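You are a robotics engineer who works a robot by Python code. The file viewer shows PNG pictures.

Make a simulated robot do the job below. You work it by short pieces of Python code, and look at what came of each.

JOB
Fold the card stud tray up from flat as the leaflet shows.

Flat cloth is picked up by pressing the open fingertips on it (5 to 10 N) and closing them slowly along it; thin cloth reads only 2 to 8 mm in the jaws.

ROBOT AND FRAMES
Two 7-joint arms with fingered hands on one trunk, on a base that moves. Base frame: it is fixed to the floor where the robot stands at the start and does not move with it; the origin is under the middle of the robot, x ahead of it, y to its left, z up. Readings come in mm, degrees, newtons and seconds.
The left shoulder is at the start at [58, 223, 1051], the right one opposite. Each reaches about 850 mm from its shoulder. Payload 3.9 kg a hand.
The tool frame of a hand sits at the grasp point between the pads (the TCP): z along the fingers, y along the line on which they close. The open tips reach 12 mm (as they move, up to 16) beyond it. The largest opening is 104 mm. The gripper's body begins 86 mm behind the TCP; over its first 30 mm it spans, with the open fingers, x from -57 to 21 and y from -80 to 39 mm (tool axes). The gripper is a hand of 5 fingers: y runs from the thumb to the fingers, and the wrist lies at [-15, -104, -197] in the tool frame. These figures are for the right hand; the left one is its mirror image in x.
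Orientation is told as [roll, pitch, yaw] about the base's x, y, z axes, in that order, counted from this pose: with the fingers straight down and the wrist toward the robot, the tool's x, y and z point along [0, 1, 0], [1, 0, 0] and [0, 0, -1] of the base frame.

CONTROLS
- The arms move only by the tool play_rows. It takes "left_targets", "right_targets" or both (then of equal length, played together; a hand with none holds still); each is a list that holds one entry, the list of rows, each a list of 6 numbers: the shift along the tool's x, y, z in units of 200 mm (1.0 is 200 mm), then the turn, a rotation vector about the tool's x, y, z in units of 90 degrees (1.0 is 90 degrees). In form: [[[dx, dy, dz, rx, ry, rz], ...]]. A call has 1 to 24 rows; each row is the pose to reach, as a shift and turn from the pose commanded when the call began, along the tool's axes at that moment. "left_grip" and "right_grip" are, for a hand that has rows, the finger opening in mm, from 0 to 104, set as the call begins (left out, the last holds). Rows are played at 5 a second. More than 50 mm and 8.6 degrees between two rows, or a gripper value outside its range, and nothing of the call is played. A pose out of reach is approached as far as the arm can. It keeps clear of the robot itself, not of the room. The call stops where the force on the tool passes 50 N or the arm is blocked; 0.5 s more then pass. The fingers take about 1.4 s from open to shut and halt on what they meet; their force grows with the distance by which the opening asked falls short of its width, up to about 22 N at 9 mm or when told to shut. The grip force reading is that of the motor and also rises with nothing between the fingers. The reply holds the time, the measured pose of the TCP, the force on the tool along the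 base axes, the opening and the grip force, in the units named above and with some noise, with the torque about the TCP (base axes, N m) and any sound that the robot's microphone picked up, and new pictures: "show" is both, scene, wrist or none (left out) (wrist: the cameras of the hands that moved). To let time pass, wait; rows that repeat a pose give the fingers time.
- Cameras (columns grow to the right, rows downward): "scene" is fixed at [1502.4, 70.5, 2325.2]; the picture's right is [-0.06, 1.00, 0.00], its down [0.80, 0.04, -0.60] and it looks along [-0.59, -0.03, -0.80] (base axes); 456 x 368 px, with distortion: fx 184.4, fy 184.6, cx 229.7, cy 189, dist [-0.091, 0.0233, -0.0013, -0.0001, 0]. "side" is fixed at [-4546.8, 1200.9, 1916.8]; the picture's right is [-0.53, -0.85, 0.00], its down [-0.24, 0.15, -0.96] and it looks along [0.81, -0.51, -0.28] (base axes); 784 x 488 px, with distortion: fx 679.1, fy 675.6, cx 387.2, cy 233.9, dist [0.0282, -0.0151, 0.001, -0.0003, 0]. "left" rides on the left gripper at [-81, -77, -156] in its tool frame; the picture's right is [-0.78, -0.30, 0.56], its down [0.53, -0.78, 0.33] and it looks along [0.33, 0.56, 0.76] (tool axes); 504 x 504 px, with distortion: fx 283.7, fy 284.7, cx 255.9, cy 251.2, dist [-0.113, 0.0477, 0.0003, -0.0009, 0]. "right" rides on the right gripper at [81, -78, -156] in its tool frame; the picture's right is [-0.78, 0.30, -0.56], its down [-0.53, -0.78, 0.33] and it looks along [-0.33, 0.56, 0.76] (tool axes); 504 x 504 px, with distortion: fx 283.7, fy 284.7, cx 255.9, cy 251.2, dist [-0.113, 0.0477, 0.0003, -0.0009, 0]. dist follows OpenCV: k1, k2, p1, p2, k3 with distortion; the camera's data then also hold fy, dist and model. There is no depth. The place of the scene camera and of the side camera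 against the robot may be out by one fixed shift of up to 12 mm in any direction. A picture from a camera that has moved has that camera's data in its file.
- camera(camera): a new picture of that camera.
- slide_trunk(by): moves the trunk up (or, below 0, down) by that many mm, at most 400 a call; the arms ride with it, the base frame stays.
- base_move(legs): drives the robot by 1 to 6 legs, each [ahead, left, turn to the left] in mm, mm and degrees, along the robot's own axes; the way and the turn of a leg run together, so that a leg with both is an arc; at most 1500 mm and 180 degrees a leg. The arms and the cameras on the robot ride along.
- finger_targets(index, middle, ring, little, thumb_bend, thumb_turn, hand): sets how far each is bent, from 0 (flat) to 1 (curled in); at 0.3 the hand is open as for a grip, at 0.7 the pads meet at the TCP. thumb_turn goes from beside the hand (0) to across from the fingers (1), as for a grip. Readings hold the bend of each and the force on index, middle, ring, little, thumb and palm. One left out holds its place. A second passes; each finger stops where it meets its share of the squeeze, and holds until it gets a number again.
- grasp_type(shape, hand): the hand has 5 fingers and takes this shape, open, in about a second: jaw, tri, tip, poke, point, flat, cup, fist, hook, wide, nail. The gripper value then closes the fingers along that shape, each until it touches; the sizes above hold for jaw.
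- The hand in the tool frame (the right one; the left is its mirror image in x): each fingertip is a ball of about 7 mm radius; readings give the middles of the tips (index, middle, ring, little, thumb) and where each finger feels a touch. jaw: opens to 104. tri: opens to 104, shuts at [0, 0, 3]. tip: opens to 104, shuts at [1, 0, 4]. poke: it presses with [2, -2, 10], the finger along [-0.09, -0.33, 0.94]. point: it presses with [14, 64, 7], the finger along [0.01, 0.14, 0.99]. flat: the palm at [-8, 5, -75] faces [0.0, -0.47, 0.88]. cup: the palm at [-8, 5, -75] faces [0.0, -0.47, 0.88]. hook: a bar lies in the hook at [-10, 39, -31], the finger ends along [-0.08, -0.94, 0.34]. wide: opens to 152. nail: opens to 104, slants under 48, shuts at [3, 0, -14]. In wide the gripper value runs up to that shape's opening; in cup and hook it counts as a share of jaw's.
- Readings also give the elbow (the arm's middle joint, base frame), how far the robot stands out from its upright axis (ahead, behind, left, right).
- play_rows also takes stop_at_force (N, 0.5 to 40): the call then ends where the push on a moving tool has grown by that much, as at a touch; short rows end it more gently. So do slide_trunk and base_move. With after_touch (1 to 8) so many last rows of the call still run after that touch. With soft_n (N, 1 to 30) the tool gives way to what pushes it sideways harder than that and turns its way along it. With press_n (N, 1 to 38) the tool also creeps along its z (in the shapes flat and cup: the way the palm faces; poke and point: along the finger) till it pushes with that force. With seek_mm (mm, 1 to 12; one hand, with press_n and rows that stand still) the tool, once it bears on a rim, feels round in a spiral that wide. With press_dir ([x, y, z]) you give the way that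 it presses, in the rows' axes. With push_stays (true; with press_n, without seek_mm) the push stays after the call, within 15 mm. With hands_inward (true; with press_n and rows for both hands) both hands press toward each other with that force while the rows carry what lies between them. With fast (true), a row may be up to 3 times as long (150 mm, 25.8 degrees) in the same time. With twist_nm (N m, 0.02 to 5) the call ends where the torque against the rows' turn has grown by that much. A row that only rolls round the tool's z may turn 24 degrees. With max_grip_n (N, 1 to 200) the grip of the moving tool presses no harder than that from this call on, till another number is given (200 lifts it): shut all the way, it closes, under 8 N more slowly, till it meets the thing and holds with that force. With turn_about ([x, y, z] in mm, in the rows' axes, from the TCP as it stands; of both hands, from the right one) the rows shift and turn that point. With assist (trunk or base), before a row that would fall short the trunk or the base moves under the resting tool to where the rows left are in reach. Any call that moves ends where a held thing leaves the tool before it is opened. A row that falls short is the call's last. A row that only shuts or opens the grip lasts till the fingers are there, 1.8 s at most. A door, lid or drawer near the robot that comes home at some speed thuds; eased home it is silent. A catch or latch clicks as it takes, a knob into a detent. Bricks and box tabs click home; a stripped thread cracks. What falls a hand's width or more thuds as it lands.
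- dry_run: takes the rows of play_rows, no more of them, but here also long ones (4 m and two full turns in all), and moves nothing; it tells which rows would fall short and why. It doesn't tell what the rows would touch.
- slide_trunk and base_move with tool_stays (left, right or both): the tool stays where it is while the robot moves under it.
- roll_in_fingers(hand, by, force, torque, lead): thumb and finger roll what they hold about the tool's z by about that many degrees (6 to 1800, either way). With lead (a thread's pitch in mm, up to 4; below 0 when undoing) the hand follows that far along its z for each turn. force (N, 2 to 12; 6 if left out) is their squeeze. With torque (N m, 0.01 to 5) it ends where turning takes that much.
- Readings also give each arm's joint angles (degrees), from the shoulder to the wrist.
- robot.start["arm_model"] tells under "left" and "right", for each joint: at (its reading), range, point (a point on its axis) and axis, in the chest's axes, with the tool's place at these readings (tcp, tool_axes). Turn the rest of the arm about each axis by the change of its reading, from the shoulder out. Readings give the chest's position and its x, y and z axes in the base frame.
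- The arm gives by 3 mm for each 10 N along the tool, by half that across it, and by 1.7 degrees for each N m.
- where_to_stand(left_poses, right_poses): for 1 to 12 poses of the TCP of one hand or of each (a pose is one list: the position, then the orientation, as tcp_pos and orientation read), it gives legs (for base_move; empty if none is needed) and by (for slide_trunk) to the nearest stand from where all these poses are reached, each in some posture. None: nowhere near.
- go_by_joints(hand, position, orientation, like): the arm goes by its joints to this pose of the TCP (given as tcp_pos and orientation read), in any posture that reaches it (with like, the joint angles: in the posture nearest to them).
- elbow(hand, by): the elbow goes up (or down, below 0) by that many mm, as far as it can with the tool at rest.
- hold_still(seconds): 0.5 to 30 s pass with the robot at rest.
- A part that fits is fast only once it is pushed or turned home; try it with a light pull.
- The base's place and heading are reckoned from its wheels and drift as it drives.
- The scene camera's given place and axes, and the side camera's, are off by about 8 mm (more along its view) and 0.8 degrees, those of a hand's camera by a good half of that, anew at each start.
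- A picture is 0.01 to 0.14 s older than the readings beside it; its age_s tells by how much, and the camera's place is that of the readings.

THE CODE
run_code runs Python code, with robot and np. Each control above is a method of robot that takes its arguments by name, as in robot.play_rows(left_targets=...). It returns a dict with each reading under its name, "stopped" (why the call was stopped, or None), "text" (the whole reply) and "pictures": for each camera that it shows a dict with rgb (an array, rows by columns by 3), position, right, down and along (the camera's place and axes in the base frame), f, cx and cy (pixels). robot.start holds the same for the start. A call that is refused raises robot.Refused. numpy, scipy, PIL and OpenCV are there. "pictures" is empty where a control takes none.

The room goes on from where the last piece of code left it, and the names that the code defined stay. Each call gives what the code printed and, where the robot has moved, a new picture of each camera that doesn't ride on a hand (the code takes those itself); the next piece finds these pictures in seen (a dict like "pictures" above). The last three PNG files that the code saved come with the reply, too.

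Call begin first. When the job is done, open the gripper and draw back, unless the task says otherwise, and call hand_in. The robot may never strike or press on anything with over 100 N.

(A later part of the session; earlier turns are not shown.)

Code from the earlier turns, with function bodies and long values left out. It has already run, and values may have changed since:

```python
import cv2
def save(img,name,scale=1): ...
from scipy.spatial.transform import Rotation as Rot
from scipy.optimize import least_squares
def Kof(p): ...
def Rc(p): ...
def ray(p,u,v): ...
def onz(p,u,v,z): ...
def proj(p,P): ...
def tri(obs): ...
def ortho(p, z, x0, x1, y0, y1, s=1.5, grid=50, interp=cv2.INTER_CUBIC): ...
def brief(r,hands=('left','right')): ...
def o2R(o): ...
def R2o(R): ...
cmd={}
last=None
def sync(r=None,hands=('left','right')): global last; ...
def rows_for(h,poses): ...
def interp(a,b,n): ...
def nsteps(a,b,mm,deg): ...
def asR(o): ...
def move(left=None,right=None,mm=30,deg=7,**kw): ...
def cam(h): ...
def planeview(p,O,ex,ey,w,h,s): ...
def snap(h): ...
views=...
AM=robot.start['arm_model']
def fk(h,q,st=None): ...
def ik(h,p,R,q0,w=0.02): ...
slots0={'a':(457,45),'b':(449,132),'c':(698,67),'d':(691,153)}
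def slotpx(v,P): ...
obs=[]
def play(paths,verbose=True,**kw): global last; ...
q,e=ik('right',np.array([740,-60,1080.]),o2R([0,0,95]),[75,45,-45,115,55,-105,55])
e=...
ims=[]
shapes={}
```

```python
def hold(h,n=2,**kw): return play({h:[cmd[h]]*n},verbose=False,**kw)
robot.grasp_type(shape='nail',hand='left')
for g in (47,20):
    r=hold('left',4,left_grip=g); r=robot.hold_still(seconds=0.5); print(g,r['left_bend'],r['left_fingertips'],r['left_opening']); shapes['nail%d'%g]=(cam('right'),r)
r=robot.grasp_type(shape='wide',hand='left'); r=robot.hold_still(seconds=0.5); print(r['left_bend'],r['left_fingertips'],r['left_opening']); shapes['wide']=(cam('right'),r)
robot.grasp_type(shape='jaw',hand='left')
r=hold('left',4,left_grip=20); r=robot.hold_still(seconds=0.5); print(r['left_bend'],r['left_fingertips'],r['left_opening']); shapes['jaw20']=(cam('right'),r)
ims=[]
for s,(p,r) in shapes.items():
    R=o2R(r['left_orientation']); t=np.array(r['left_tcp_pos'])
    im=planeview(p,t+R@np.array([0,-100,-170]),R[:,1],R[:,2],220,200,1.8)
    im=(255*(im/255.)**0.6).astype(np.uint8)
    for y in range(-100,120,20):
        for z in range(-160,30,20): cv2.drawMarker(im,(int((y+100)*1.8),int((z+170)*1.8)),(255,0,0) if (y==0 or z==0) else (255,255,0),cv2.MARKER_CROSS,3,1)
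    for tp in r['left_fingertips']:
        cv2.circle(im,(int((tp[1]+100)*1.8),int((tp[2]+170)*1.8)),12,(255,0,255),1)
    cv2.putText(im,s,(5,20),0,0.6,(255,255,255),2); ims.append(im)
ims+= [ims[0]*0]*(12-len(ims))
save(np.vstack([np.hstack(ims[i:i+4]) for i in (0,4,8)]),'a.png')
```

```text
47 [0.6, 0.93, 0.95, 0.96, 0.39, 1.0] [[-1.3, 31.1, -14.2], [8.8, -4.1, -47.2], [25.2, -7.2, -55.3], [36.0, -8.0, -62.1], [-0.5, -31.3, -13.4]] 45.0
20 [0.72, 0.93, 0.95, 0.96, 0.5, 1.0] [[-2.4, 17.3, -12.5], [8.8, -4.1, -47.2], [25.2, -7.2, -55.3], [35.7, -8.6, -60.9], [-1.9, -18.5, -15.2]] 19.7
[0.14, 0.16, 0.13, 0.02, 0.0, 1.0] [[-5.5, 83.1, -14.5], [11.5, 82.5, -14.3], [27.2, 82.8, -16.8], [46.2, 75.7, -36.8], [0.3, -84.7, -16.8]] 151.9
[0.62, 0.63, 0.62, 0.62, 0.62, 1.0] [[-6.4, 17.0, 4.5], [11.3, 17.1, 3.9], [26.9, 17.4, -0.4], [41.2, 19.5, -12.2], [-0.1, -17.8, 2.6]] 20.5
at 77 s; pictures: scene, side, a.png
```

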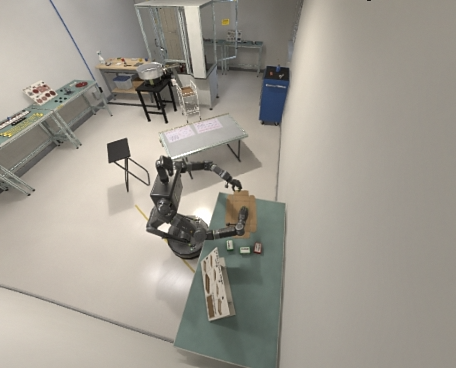

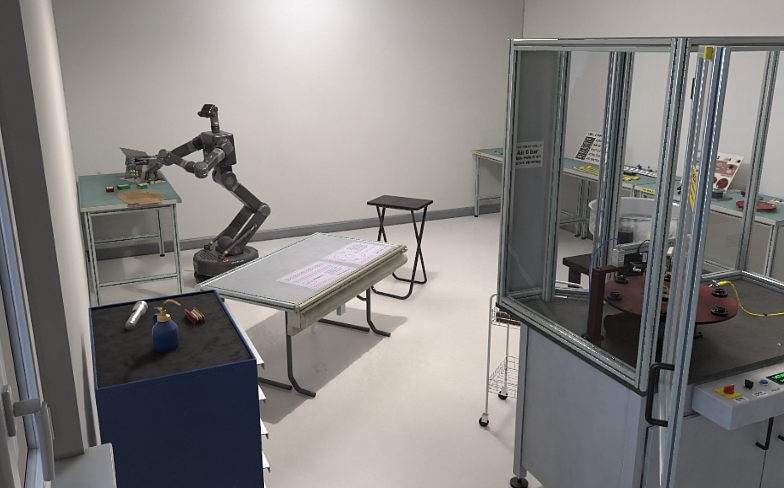

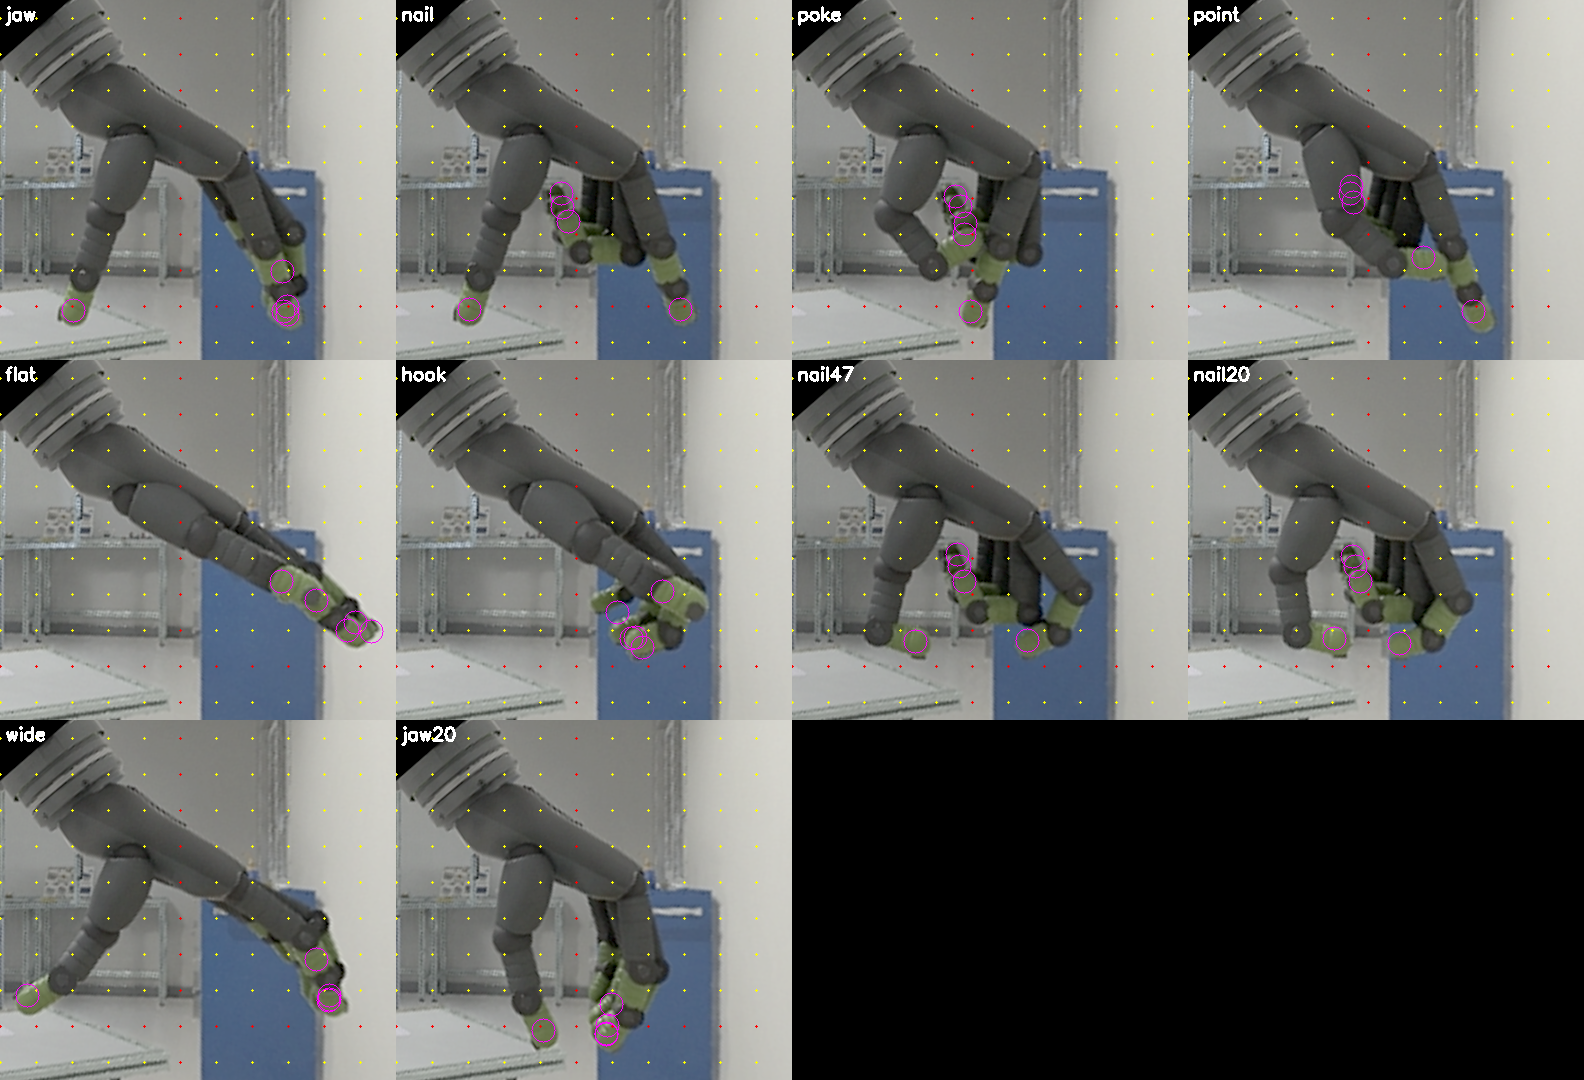

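```python
move(right=([760,-60,960],[0,0,95]))
robot.grasp_type(shape='poke',hand='left'); robot.grasp_type(shape='poke',hand='right')
def tips(h,r=None):
    r=r or last; return np.array(r[h+'_tcp_pos'])+np.array(r[h+'_fingertips'])@o2R(r[h+'_orientation']).T
def touch(h,d,dist,f=2.0,step=2.0,**kw):
    p,R=cmd[h]; d=np.array(d,float); d/=np.linalg.norm(d); n=int(np.ceil(dist/step))
    return play({h:[(p+d*dist*k/n,R) for k in range(1,n+1)]},stop_at_force=f,**kw)
move(left=([500,90,830],[0,0,95]),right=([720,-85,830],[0,0,95]))
for h in ('left','right'):
    r=touch(h,[0,0,-1],30,2.0,1.5); r=robot.hold_still(seconds=0.5); print(h,tips(h,r)[0],r[h+'_contact_force'],r[h+'_finger forces'])
    if h=='left': print(r['text'])
```

```text
t 79.8 stopped: None
  right [759.8 -59.8 961.9] [-0.2  0.  94.7] F [ 0.1 -0.6 -0.4] open 103.7 ff [0.0, 0.0, 0.0, 0.0, 0.0, 0.0]
t 85.3 stopped: None
  left [500.2  90.4 830.2] [ 0.1 -0.3 94.9] F [-0.6 -0.3  1.3] open 0.0 ff [0.1, 0.0, 0.0, 0.0, 0.1, 0.0]
  right [720.9 -84.  831. ] [-0.2  0.  94.6] F [-0.9  0.5  0.6] open 0.0 ff [0.0, 0.0, 0.0, 0.1, 0.1, 0.0]
t 88.5 stopped: stopped in row 13 (left hand): the force on the tool changed by as much as was asked; the commanded pose now lies on the row's line, as far along as the tool got
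  left [500.9  92.  813. ] [ 0.1 -0.3 94.9] F [0.5 0.7 1.6] open 0.0 ff [0.8, 0.1, 0.0, 0.0, 0.1, 0.1]
   >> left_touch: [[-5.3, 4.3, 10.3], -, -, -, -]
left [502.4  92.5 810. ] [-0.4, 0.3, 1.6] [0.6, 0.1, 0.0, 0.0, 0.0, 0.0]
clock: 89.0
left_tcp_pos: [500.6, 91.8, 813.0]
left_orientation: [0.1, -0.3, 94.9]
left_contact_force: [-0.4, 0.3, 1.6]
left_mean force: [0.33, 0.22, 0.47]
left_ft_torque: [0.01, -0.02, 0.0]
left_opening: 0.0
left_grasp_force: 0.0
left_shape: poke
left_bend: [0.71, 0.93, 0.95, 0.96, 1.0, 1.0]
left_finger forces: [0.6, 0.1, 0.0, 0.0, 0.0, 0.0]
left_fingertips: [[-1.9, 0.5, 3.0], [8.8, -4.3, -47.3], [24.7, -7.4, -55.3], [36.9, -8.8, -60.8], [-5.3, -3.3, -40.2]]
left_touch: [[-5.3, 3.3, 11.4], -, -, -, -]
left_joint angles: [59.7, 17.4, -61.9, 76.0, 26.3, -72.3, 51.7]
left_elbow: [298.9, -244.4, 990.4]
right_tcp_pos: [720.8, -84.1, 831.1]
right_orientation: [-0.2, 0.0, 94.7]
right_contact_force: [0.4, 0.3, -0.4]
right_mean force: [0.05, -0.39, 0.06]
right_ft_torque: [0.01, 0.0, 0.0]
right_opening: 0.0
right_grasp_force: 0.1
right_shape: poke
right_bend: [0.74, 0.93, 0.95, 0.96, 1.0, 0.86]
right_finger forces: [0.1, 0.0, 0.0, 0.0, 0.0, 0.0]
right_fingertips: [[4.5, -10.9, -0.1], [-9.1, -3.2, -47.2], [-25.6, -7.4, -54.8], [-37.0, -8.8, -61.5], [16.0, 7.0, -38.8]]
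right_joint angles: [51.6, 42.3, -69.4, 124.9, 24.8, -88.1, 72.2]
right_elbow: [1034.5, -260.2, 994.3]
trunk travel left (down, up): [-272.0, 119.0]
robot x, y, heading: [625.8, -516.3, 94.5]
stands out: [657.0, 382.0, 383.0, 503.0]
chest position: [625.3, -528.2, 1157.8]
chest axes: [[-0.0807, 0.9953, -0.0541], [-0.9967, -0.0808, 0.0006], [-0.0038, 0.0539, 0.9985]]
t 93.2 stopped: stopped in row 19 (right hand): the force on the tool changed by as much as was asked; the commanded pose now lies on the row's line, as far along as the tool got
  right [720.4 -84.  806.5] [-0.2  0.1 94.7] F [-0.5 -1.8  1.5] open 0.0 ff [1.7, 0.0, 0.1, 0.0, 0.1, 0.1]
   >> right_touch: [[7.3, -6.6, 7.3], -, -, -, -]
right [717.3 -94.1 806.8] [-0.2, 0.1, 1.3] [1.2, 0.0, 0.0, 0.0, 0.0, 0.1]
at 94 s; pictures: scene, side
```

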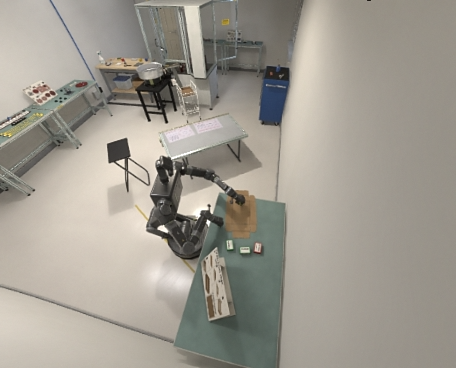

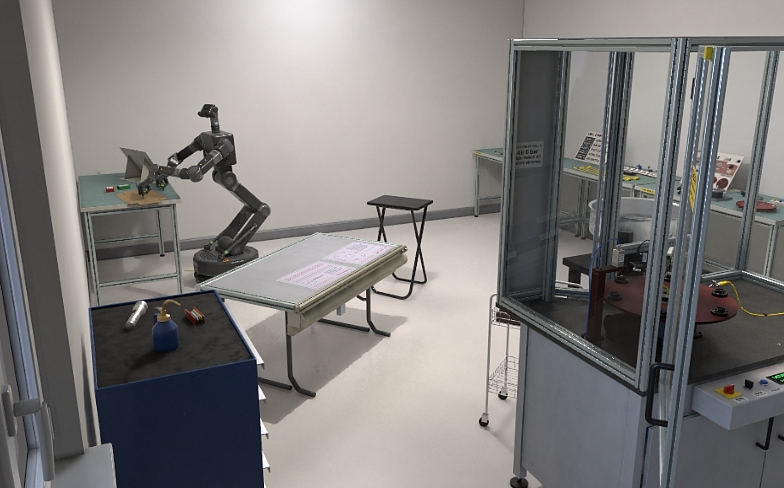

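```python
sync()
move(left=(cmd['left'][0]+[0,0,40],None),right=(cmd['right'][0]+[0,0,60],None))
CAL={'left':np.zeros(6),'right':np.zeros(6)}
def corr(p,c):
    q=dict(p); R=Rc(p); dR=Rot.from_rotvec(c[3:],degrees=True).as_matrix()
    q['position']=np.array(p['position'])+R.T@c[:3]; R2=dR@R
    q['right'],q['down'],q['along']=R2; return q
keys='abcd'
def res(x):
    c={'left':x[:6],'right':x[6:12]}; P=dict(zip(keys,x[12:].reshape(4,2))); out=[]
    for i,k,u,v in obs:
        out+=list((proj(corr(views[i],c[views[i]['hand']]),[*P[k],803])[0]-[u,v])/0.5)
    return np.r_[out,x[:3]/2.5,x[3:6]/0.35,x[6:9]/2.5,x[9:12]/0.35]
s=least_squares(res,np.r_[np.zeros(12),np.array([slots0[k] for k in keys],float).ravel()])
print(np.round(s.x[:12],2).tolist(),s.x[12:].reshape(4,2),np.sqrt(np.mean(s.fun[:-12]**2))*0.5)
CAL={'left':s.x[:6],'right':s.x[6:12]}
SP=s.x[12:].reshape(4,2); C0=SP.mean(0); d=(SP[2]+SP[3]-SP[0]-SP[1])/2; TH=np.degrees(np.arctan2(d[1],d[0])); print(C0,TH,np.linalg.norm(d),np.linalg.norm(SP[0]-SP[1]))
def cam(h):
    p=corr(robot.camera(camera=h)['pictures'][h],CAL[h]); p['hand']=h; return p
TF={'c':np.array([*C0,803.]),'th':TH}
def TR(): return Rot.from_euler('z',TF['th'],degrees=True).as_matrix()
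def W(u,v=None,w=None):
    a=np.array(u,float) if v is None else np.array([u,v,w],float)
    return TF['c']+a@TR().T
def T(P): return (np.array(P,float)-TF['c'])@TR()
def topview(p,w=0,u0=-290,u1=290,v0=-180,v1=180,s=2.7,g=50):
    R=TR(); im=planeview(p,W(u0,v1,w),R[:,0],-R[:,1],u1-u0,v1-v0,s).copy()
    for u in range(int(np.ceil(u0/g))*g,u1,g):
        cv2.putText(im,str(u),(int((u-u0)*s)-10,12),0,0.4,(255,255,0),1)
        for v in range(int(np.ceil(v0/g))*g,v1,g): cv2.drawMarker(im,(int((u-u0)*s),int((v1-v)*s)),(0,0,255),cv2.MARKER_CROSS,7,1)
    for v in range(int(np.ceil(v0/g))*g,v1,g): cv2.putText(im,str(v),(2,int((v1-v)*s)+4),0,0.4,(255,255,0),1)
    return im
save(topview(corr(views[5],CAL['right'])),'a.png'); save(topview(corr(views[4],CAL['left'])),'b.png'); save(topview(corr(views[3],CAL['right'])),'c.png')
```

```text
t 95.2 stopped: None
  left [500.1  89.9 854.4] [ 0.1 -0.3 95. ] F [-0.3 -1.1  0.2] open 0.0 ff [0.0, 0.0, 0.0, 0.1, 0.0, 0.1]
  right [721.1 -83.9 865.5] [-0.2  0.  94.7] F [-0.5  0.3  0.4] open 0.0 ff [0.0, 0.1, 0.0, 0.0, 0.0, 0.0]
[-2.8, 1.87, -1.61, 0.21, -0.12, 0.05, 2.33, -2.6, -2.26, -0.05, 0.24, -0.02] [[452.3  45.6]
 [444.9 132.4]
 [696.4  67.6]
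 [688.9 154.7]] 0.49147989075121107
[570.6 100.1] 5.192047481899767 245.04268117281043 87.10337414365789
at 95 s; pictures: scene, side, a.png, b.png, c.png
```

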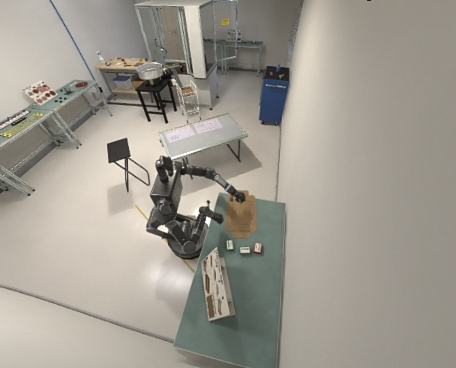

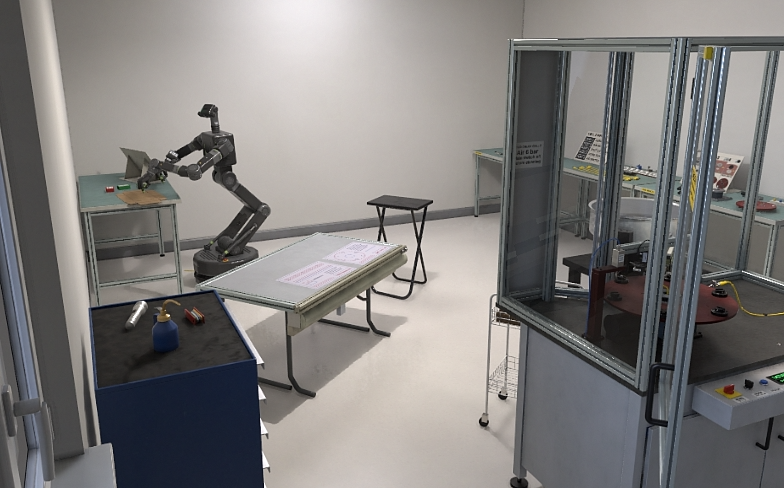

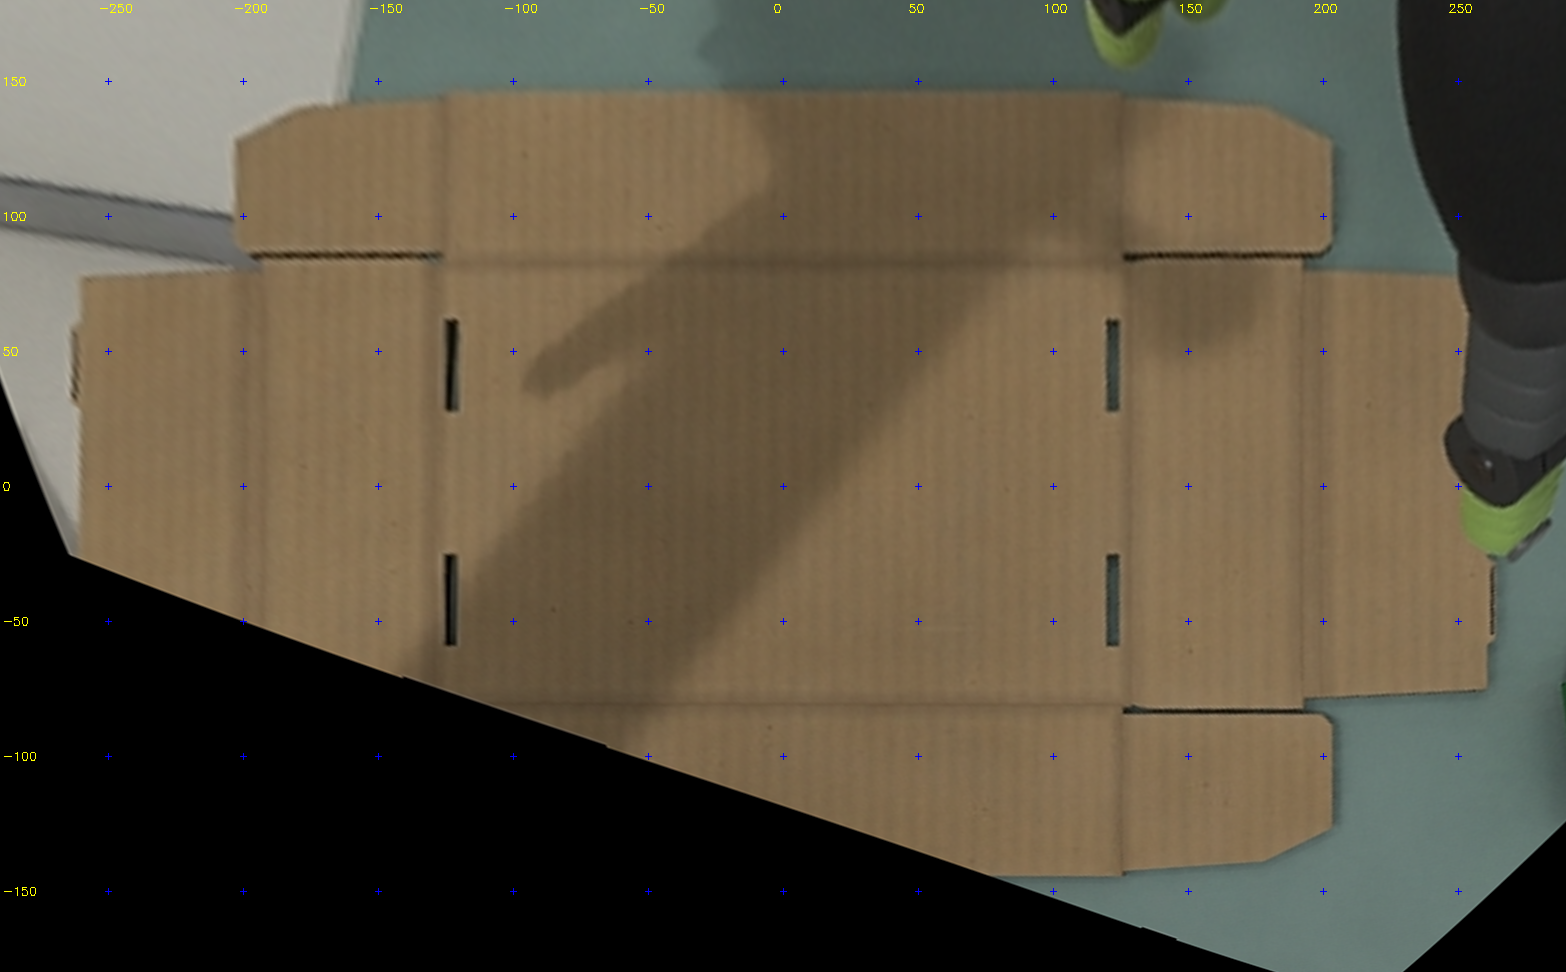

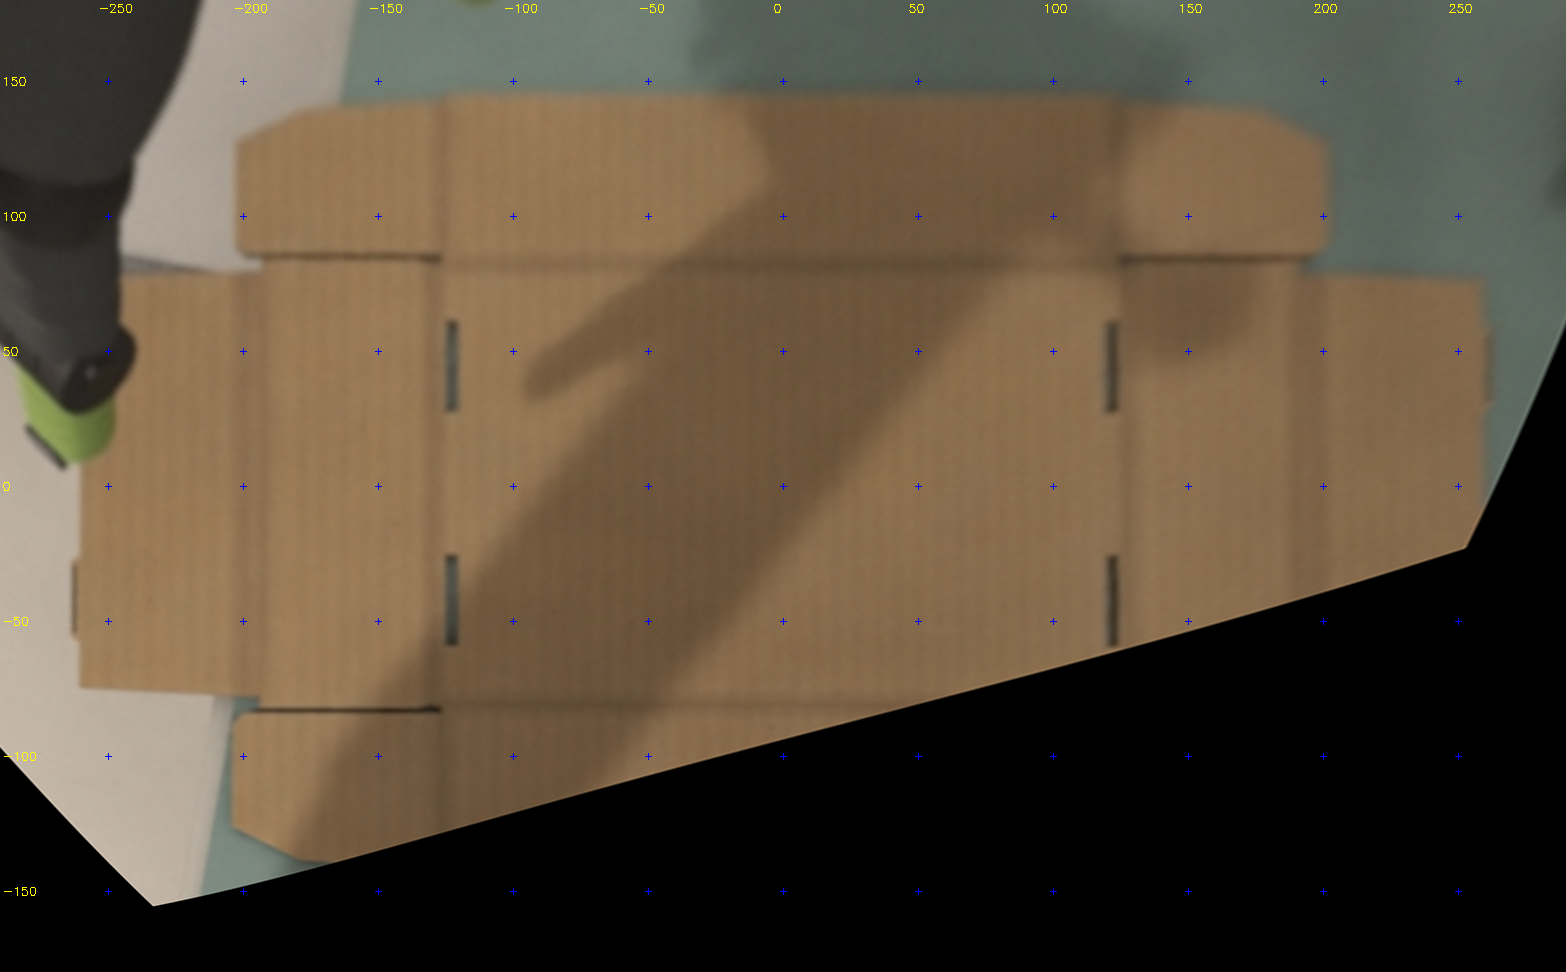

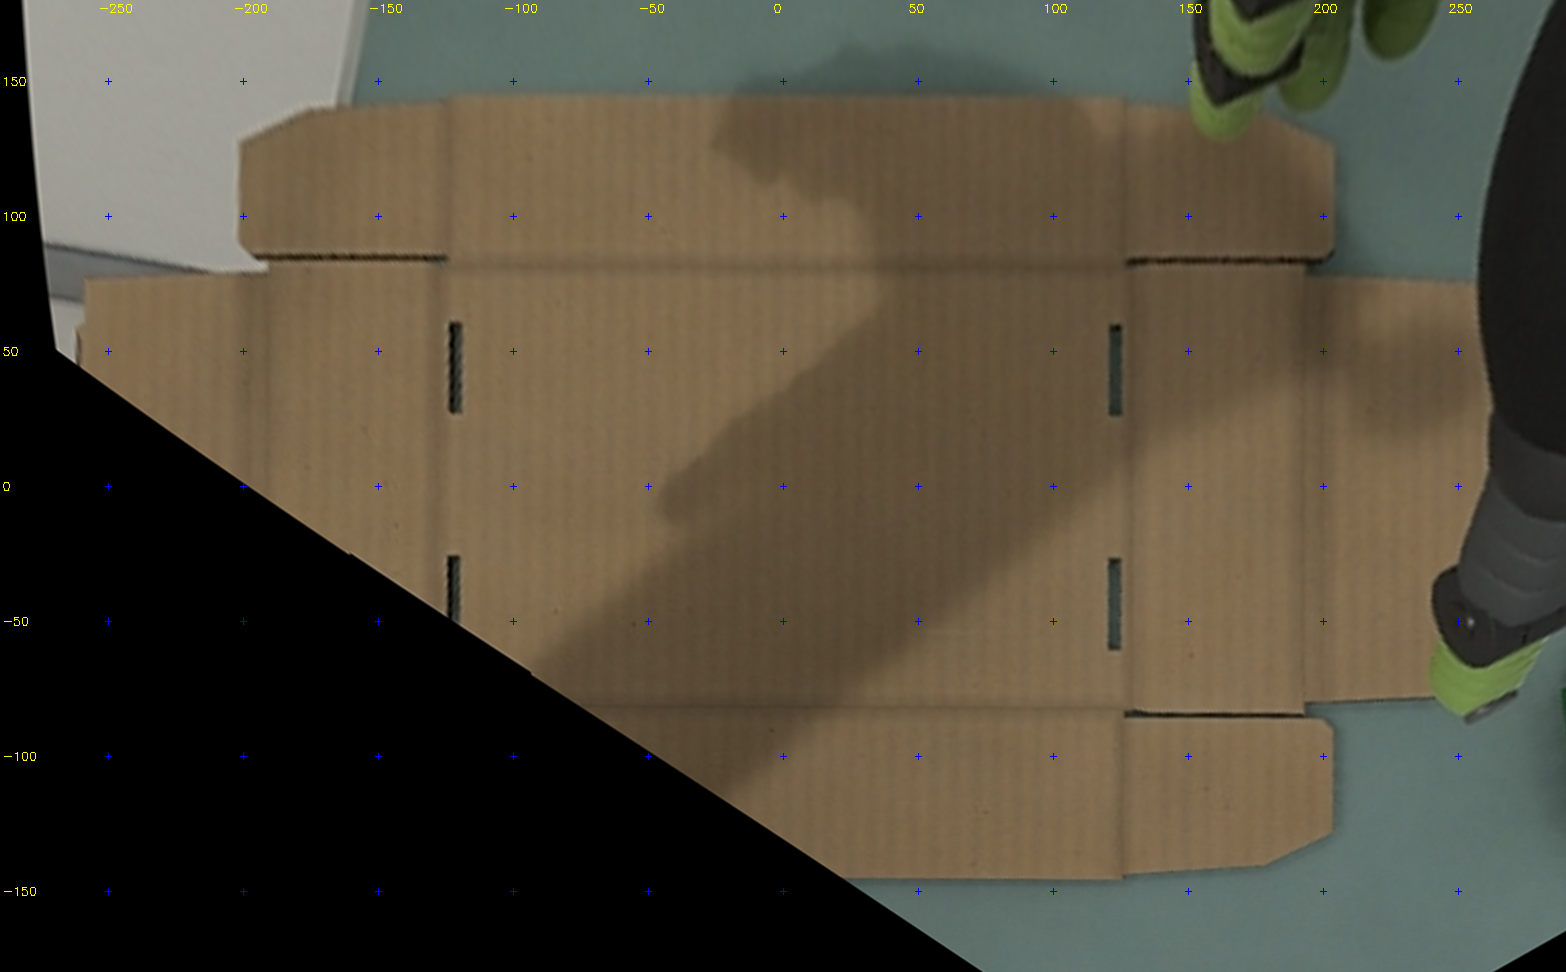

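```python
TF['c']=W(0,0.5,0)
def OR(roll=0,pitch=0,yaw=0): return o2R([roll,pitch,yaw+TF['th']])
def chk(h,p,R,q0=None):
    q,e=ik(h,np.array(p),R,q0 if q0 is not None else last[h+'_joint angles']); return np.round(q),round(e,1),fk(h,q)[2][3].round()
for yaw in (0,20,45,70):
    print('L',yaw,chk('left',W(-50,15,12),OR(0,0,yaw)))
for v,w in ((-125,6),(-50,60),(125,6),(50,60)):
    print('R',v,chk('right',W(60,v,w),OR(0,0,90)))
```

```text
L 0 (array([ 77.,  -4., -29.,   8.,  65., -76., -89.]), np.float64(6.3), array([ 407., -189., 1081.]))
L 20 (array([ 65.,   6., -40.,  40.,  67., -70., -55.]), np.float64(0.0), array([ 354., -216., 1015.]))
L 45 (array([ 61.,  14., -53.,  59.,  58., -59., -14.]), np.float64(0.0), array([ 313., -234.,  999.]))
L 70 (array([ 62.,  16., -61.,  67.,  39., -61.,  26.]), np.float64(0.0), array([ 307., -236., 1000.]))
R -125 (array([ 55.,  26., -71., 104.,  23., -84.,  68.]), np.float64(0.0), array([ 951., -219.,  975.]))
R -50 (array([ 64.,  21., -67.,  90.,  31., -82.,  59.]), np.float64(0.0), array([ 923., -188., 1012.]))
R 125 (array([ 77., -10., -58.,   7.,  38., -40.,  25.]), np.float64(14.0), array([ 744., -170., 1076.]))
R 50 (array([ 71.,  10., -65.,  59.,  35., -68.,  46.]), np.float64(0.0), array([ 860., -165., 1041.]))
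at 95 s; pictures: none, as the robot has not moved
```

```python
move(left=(cmd['left'][0]+[0,0,110],None),right=(cmd['right'][0]+[0,30,110],None))
robot.grasp_type(shape='jaw',hand='left'); robot.grasp_type(shape='nail',hand='right')
r=robot.slide_trunk(by=-60); r=robot.base_move(legs=[[35,0,0]]); print(r['stopped'],r['robot x, y, heading'],r['chest position']); sync()
move(left=(W(-55,15,90),OR(0,0,30)),right=(W(55,-100,90),OR(0,0,90)),left_grip=80,right_grip=47)
r=sync(); print(r['left_joint angles'],r['right_joint angles'],r['left_elbow'],r['right_elbow'],r['right_fingertips'],r['left_fingertips'])
SL=np.array([[-122.5,-43.6],[-122.5,43.6],[122.5,-43.6],[122.5,43.6]])
def locate(ps,which=None,apply=True):
    a=[];b=[]
    for j,p in enumerate(ps):
        for i,s in enumerate(SL):
            if which is not None and (j,i) not in which: continue
            px=slotpx(p,W(*s,0))
            if px:
                P=onz(p,*px,803); e=T(P)[:2]-s; print(p['hand'],i,e)
                if which is not None or np.linalg.norm(e)<7: a.append(s);b.append(P[:2])
    a=np.array(a);b=np.array(b)
    if len(set(map(tuple,a)))>=2:
        am,bm=a.mean(0),b.mean(0); H=(a-am).T@(b-bm); th=np.arctan2(H[0,1]-H[1,0],H[0,0]+H[1,1])
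        c=bm-np.array([[np.cos(th),-np.sin(th)],[np.sin(th),np.cos(th)]])@am
        print('tray',c,np.degrees(th).round(2),'was',TF['c'][:2],round(TF['th'],2))
        if apply: TF['c']=np.array([*c,803.]); TF['th']=np.degrees(th)
pl,pr=cam('left'),cam('right'); locate([pl,pr],apply=False)
save(np.hstack([pl['rgb'],pr['rgb']]),'a.png',1.6)
```

```text
t 96.6 stopped: None
  left [501.7  90.6 964.8] [ 0.1 -0.3 94.9] F [ 0.1 -0.1 -0.3] open 0.0 ff [0.0, 0.0, 0.0, 0.0, 0.1, 0.0]
  right [720.2 -54.6 975.2] [-0.2  0.1 94.7] F [-0.1  0.2  1. ] open 0.0 ff [0.1, 0.0, 0.0, 0.1, 0.1, 0.1]
None [619.4, -481.7, 94.6] [622.6, -475.6, 1095.4]
t 104.3 stopped: None
  left [513.9 111.7 894. ] [-0.2 -0.3 35. ] F [-0.1  0.3  0.2] open 83.3 ff [0.0, 0.0, 0.0, 0.0, 0.0, 0.1]
  right [633.8   6.  892.4] [-0.1 -0.1 95.2] F [-0.1  1.1 -0.3] open 47.9 ff [0.1, 0.0, 0.0, 0.0, 0.0, 0.1]
[67.2, 14.9, -35.0, 76.9, 59.8, -86.7, -21.4] [69.4, 22.6, -59.3, 115.6, 34.9, -106.6, 66.7] [299.0, -181.2, 948.5] [925.9, -136.1, 959.6] [[0.4, 31.1, -13.7], [-9.1, -3.2, -47.2], [-25.6, -7.4, -54.8], [-36.3, -8.1, -62.4], [0.9, -31.4, -13.4]] [[-5.7, 47.9, 2.8], [10.7, 46.6, 4.4], [26.6, 47.9, -0.2], [42.9, 48.1, -15.1], [0.4, -48.0, 2.4]]
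left 0 [-0.6  0.3]
left 1 [8.3 9.9]
left 2 [0.5 0.8]
left 3 [-0.1 -0.2]
right 0 [0.8 0.8]
right 1 [1.1 1.3]
right 2 [1.6 1.6]
right 3 [15.1  1.6]
tray [571.  101.4] 5.19 was [570.5 100.6] 5.19
at 105 s; pictures: scene, side, a.png
```

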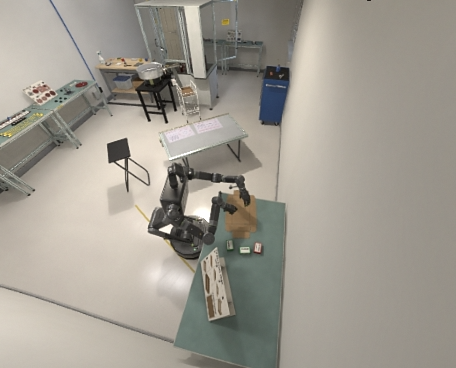

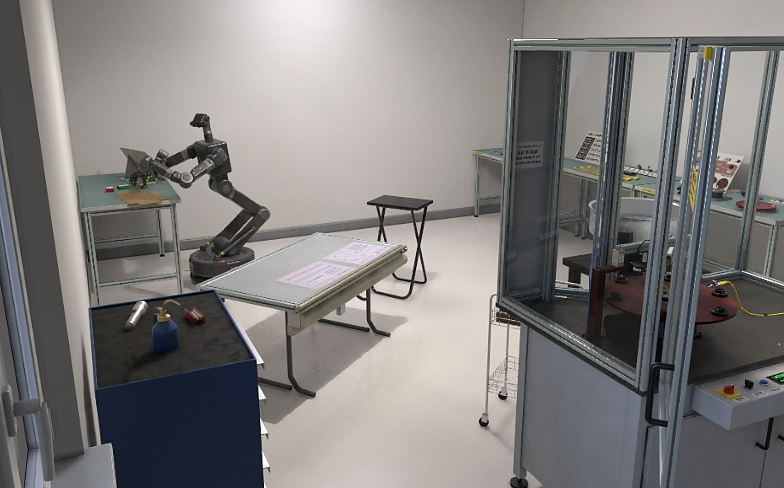

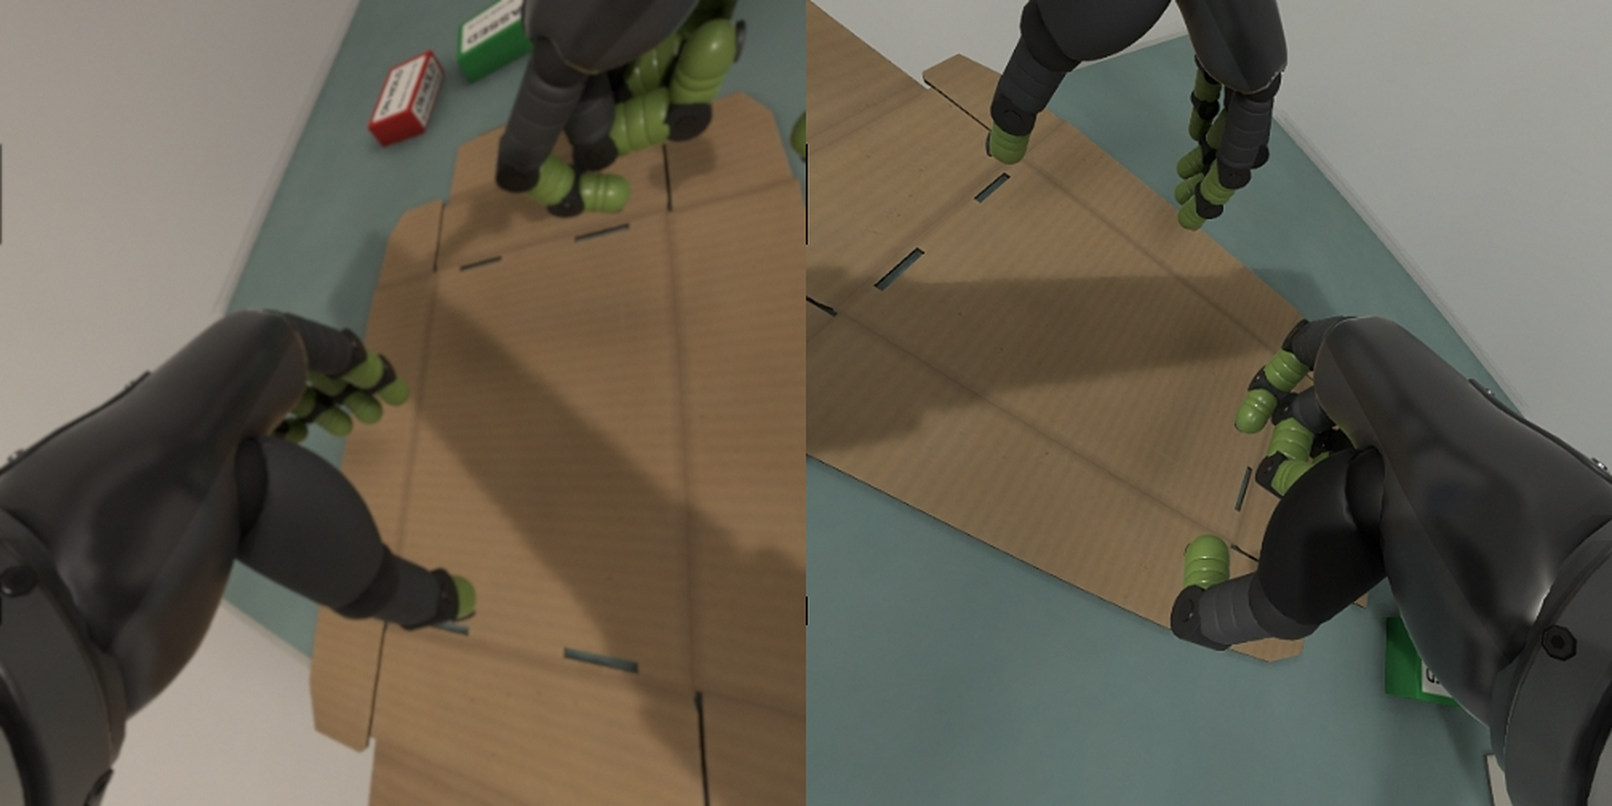

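```python
r=robot.base_move(legs=[[0,60,0]],tool_stays='both'); print(r['stopped'],r['robot x, y, heading'],r['right_elbow']); sync()
move(left=(W(-55,15,90),OR(0,0,30)),right=(W(55,-100,90),OR(0,0,90)))
pl,pr=cam('left'),cam('right'); locate([pl,pr])
LEAF=[np.array([1079,-167,800.]),np.array([1021,-33,1065.])]
def segd(a,b,c,d):
    t=np.linspace(0,1,25)[:,None]; A=a+(b-a)*t;B=c+(d-c)*t; return np.linalg.norm(A[:,None]-B[None],axis=2).min()
def leafclear(q=None):
    pts=fk('right',q if q is not None else last['right_joint angles'])[2]
    return round(min(segd(pts[1],pts[3],*LEAF),segd(pts[3],pts[5],*LEAF)))
r=robot.finger_targets(index=0.95,hand='right'); print(r['right_fingertips'])
move(left=(W(-55,15,22),OR(0,0,30)),right=(W(45,-145-10+25,15),OR(0,0,90)))
r=touch('left',[0,0,-1],20,6,1.5); r=robot.hold_still(seconds=0.5); print(T(tips('left',r)),r['left_mean force'],r['left_finger forces'])
r=touch('right',[0,0,-1],30,2,1.5); r=robot.hold_still(seconds=0.5); print(T(tips('right',r)),r['right_mean force'],r['right_finger forces'],r.get('right_touch'),leafclear())
def both(name='a.png',s=1.6):
    global pl,pr
    pl,pr=cam('left'),cam('right'); save(np.hstack([pl['rgb'],pr['rgb']]),name,s)
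both()
```

```text
None [565.3, -482.7, 94.4] [924.8, -159.9, 961.0]
t 108.6 stopped: None
  left [514.6 110.8 892.2] [-0.2 -0.2 35.2] F [ 0.2  0.9 -0.1] open 83.3 ff [0.0, 0.0, 0.1, 0.0, 0.0, 0.1]
  right [634.4   4.5 892.5] [-0.1 -0.1 95.2] F [-0.4  0.5 -0.5] open 47.9 ff [0.0, 0.0, 0.0, 0.0, 0.0, 0.0]
left 0 [-2.5  1.1]
left 1 [ 7.8 10.4]
left 2 [-1.9  1.8]
left 3 [-2.1  1.3]
right 0 [ 0.3 -0.3]
right 1 [0.5 0.1]
right 2 [0.9 0.5]
right 3 [16.8  0.1]
tray [569.6 101.2] 5.37 was [570.5 100.6] 5.19
[[5.0, 1.7, -25.7], [-9.1, -3.2, -47.2], [-25.6, -7.4, -54.8], [-36.3, -8.1, -62.4], [0.9, -31.4, -13.4]]
t 111.1 stopped: None
  left [511.5 110.3 823.4] [-0.3 -0.2 35.1] F [0.3 0.6 0.4] open 83.3 ff [0.0, 0.1, 0.0, 0.0, 0.1, 0.0]
  right [626.4 -24.9 817. ] [-0.1 -0.2 95.2] F [-0.1 -0.4 -0.5] open 25.2 ff [0.0, 0.1, 0.0, 0.1, 0.0, 0.0]
t 113.9 stopped: stopped in row 12 (left hand): the force on the tool changed by as much as was asked; the commanded pose now lies on the row's line, as far along as the tool got
  left [511.4 110.2 816. ] [-0.1 -0.1 35.2] F [-1.9 -0.2  2.8] open 77.8 ff [0.0, 0.1, 0.0, 0.1, 2.6, 0.1]
   >> left_touch: [-, -, -, -, [-3.7, -47.7, 11.9]]
[[-12.5  31.9   6.9]
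 [-21.6  47.4   7.8]
 [-26.5  61.9  11.9]
 [-34.4  76.2  26.7]
 [-92.2  -5.8   8.1]] [-0.66, 0.1, 2.63] [0.0, 2.4, 0.0, 0.0, 0.1, 0.0]
t 118.5 stopped: stopped in row 18 (right hand): the force on the tool changed by as much as was asked; the commanded pose now lies on the row's line, as far along as the tool got
  right [628.  -25.2 793.8] [-0.1 -0.1 95.2] F [-0.9  0.6 -0.2] open 25.2 ff [0.0, 0.0, 0.0, 0.0, 0.6, 0.1]
   >> left_touch: [-, [8.4, 47.7, 12.8], -, -, -]
   >> right_touch: [-, -, -, -, [-2.6, -25.7, -6.1]]
[[  41.2 -143.7   40.5]
 [  55.4 -134.7   38. ]
 [  71.8 -138.9   45.6]
 [  82.5 -139.7   53.2]
 [  45.4 -162.8    4.1]] [-0.07, -0.09, 0.99] [0.0, 0.1, 0.0, 0.0, 0.7, 0.0] [None, None, None, None, [-2.7, -26.3, -5.3]] 148
at 119 s; pictures: scene, side, a.png
```

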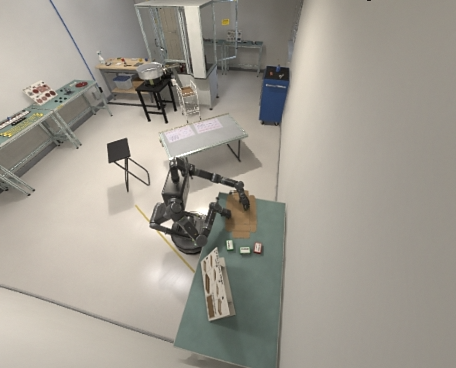

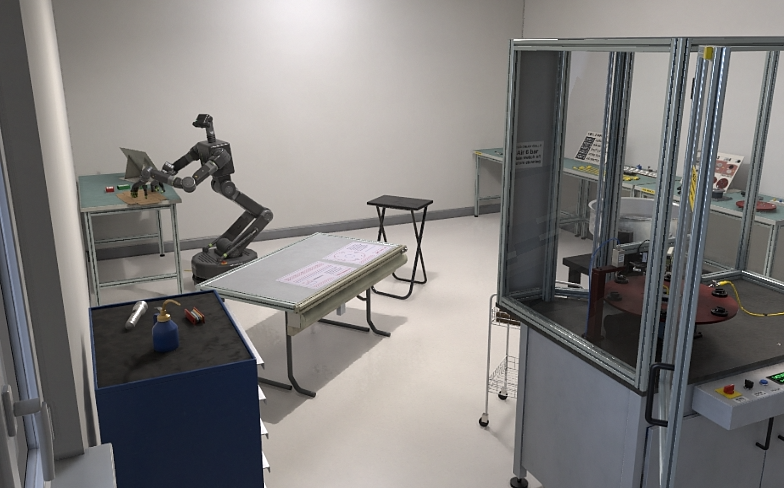

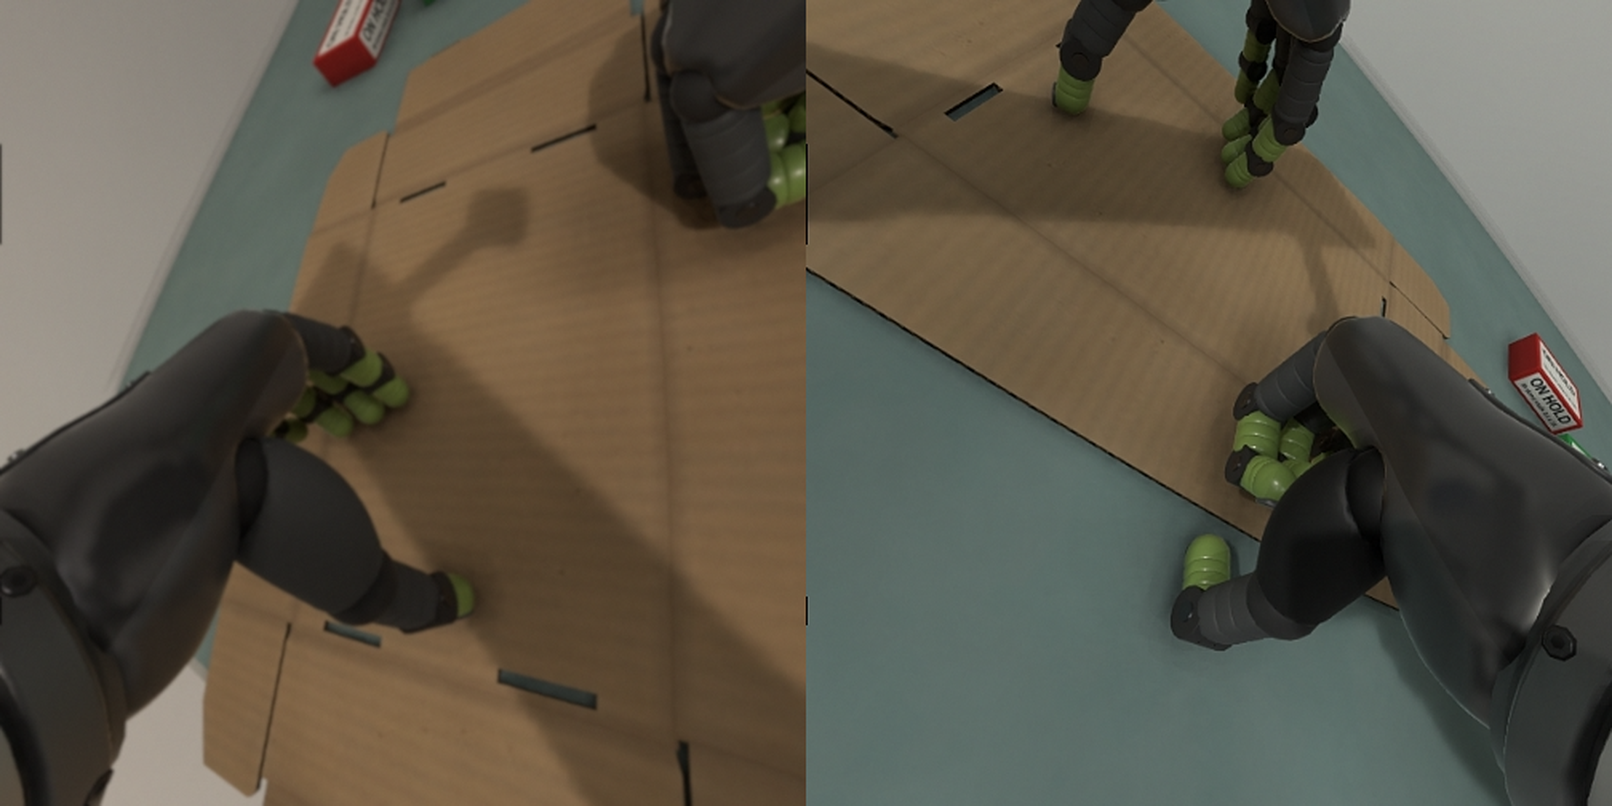

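```python
def rel(h,d,n=None,**kw):
    p,R=cmd[h]; d=TR()@np.array(d,float); n=n or max(1,int(np.ceil(np.linalg.norm(d)/10)))
    return play({h:[(p+d*k/n,R) for k in range(1,n+1)]},**kw)
def st(hs=('left','right')):
    global last
    r=robot.hold_still(seconds=0.5); last=r
    for h in hs:
        tp=T(tips(h,r)); print(h,'tcp',T(r[h+'_tcp_pos']),'cmd',T(cmd[h][0]),'idx',tp[0],'thumb',tp[4],'F',np.array(r[h+'_mean force'])@TR(),'ff',r[h+'_finger forces'],'touch',r.get(h+'_touch'))
    for l in r['text'].split('\n'):
        if any(k in l.lower() for k in ('sound','heard','click','thud')): print('   >>',l)
    return r
rel('left',[0,0,-1.5],verbose=False); rel('right',[0,0,-0.4],verbose=False); st()
for i in range(4):
    r=rel('right',[0,5,0],n=3,stop_at_force=6,verbose=False); st(['right'])
    if r.get('bad'): break
st(['left']); both()
```

```text
left tcp [-54.3  13.8  12. ] cmd [-57.2  14.4  11.5] idx [-11.3  32.    8.3] thumb [-94.5  -9.7   8.8] F [-0.4  0.6  2.7] ff [0.0, 2.8, 0.1, 0.0, 0.0, 0.0] touch [None, [8.9, 47.8, 11.6], None, None, None]
right tcp [  45.5 -130.2   -9.1] cmd [  46.3 -131.4   -9.6] idx [  40.4 -142.5   40.6] thumb [  44.5 -161.6    4.2] F [-0.5 -0.2  0.5] ff [0.0, 0.0, 0.0, 0.1, 0.5, 0.1] touch [None, None, None, None, [-3.1, -26.4, -5.8]]
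right tcp [  44.5 -126.2   -9.1] cmd [  46.3 -126.4   -9.6] idx [  39.4 -138.5   40.6] thumb [  43.5 -157.6    4.2] F [-0. -0.  0.] ff [0.1, 0.0, 0.0, 0.0, 0.2, 0.0] touch None
right tcp [  45.5 -121.5   -8.8] cmd [  46.3 -121.4   -9.6] idx [  40.4 -133.9   40.9] thumb [  44.5 -153.     4.5] F [ 0.  -0.6  0.3] ff [0.0, 0.0, 0.1, 0.0, 0.5, 0.1] touch [None, None, None, None, [-2.7, -25.7, -6.4]]
right tcp [  45.9 -117.2   -8.7] cmd [  46.3 -116.4   -9.6] idx [  40.9 -129.5   41. ] thumb [  45.6 -149.8    5.6] F [ 0.7 -3.5  1.3] ff [0.1, 0.0, 0.0, 0.0, 3.8, 0.1] touch [None, None, None, None, [-0.8, -26.8, -8.2]]
right tcp [  45.3 -112.1   -8.9] cmd [  46.3 -111.4   -9.6] idx [  40.3 -124.5   40.8] thumb [  44.9 -144.7    5.4] F [ 0.7 -3.   2.6] ff [0.0, 0.0, 0.0, 0.1, 3.7, 0.1] touch [None, None, None, None, [-0.5, -26.4, -8.0]]
left tcp [-55.2  14.5  11.9] cmd [-57.2  14.4  11.5] idx [-12.2  32.7   8.2] thumb [-97.5  -9.1   8.7] F [-0.5  0.7  2.7] ff [0.0, 2.5, 0.0, 0.0, 0.0, 0.0] touch [None, [9.4, 48.2, 12.2], None, None, None]
at 128 s; pictures: scene, side, a.png
```

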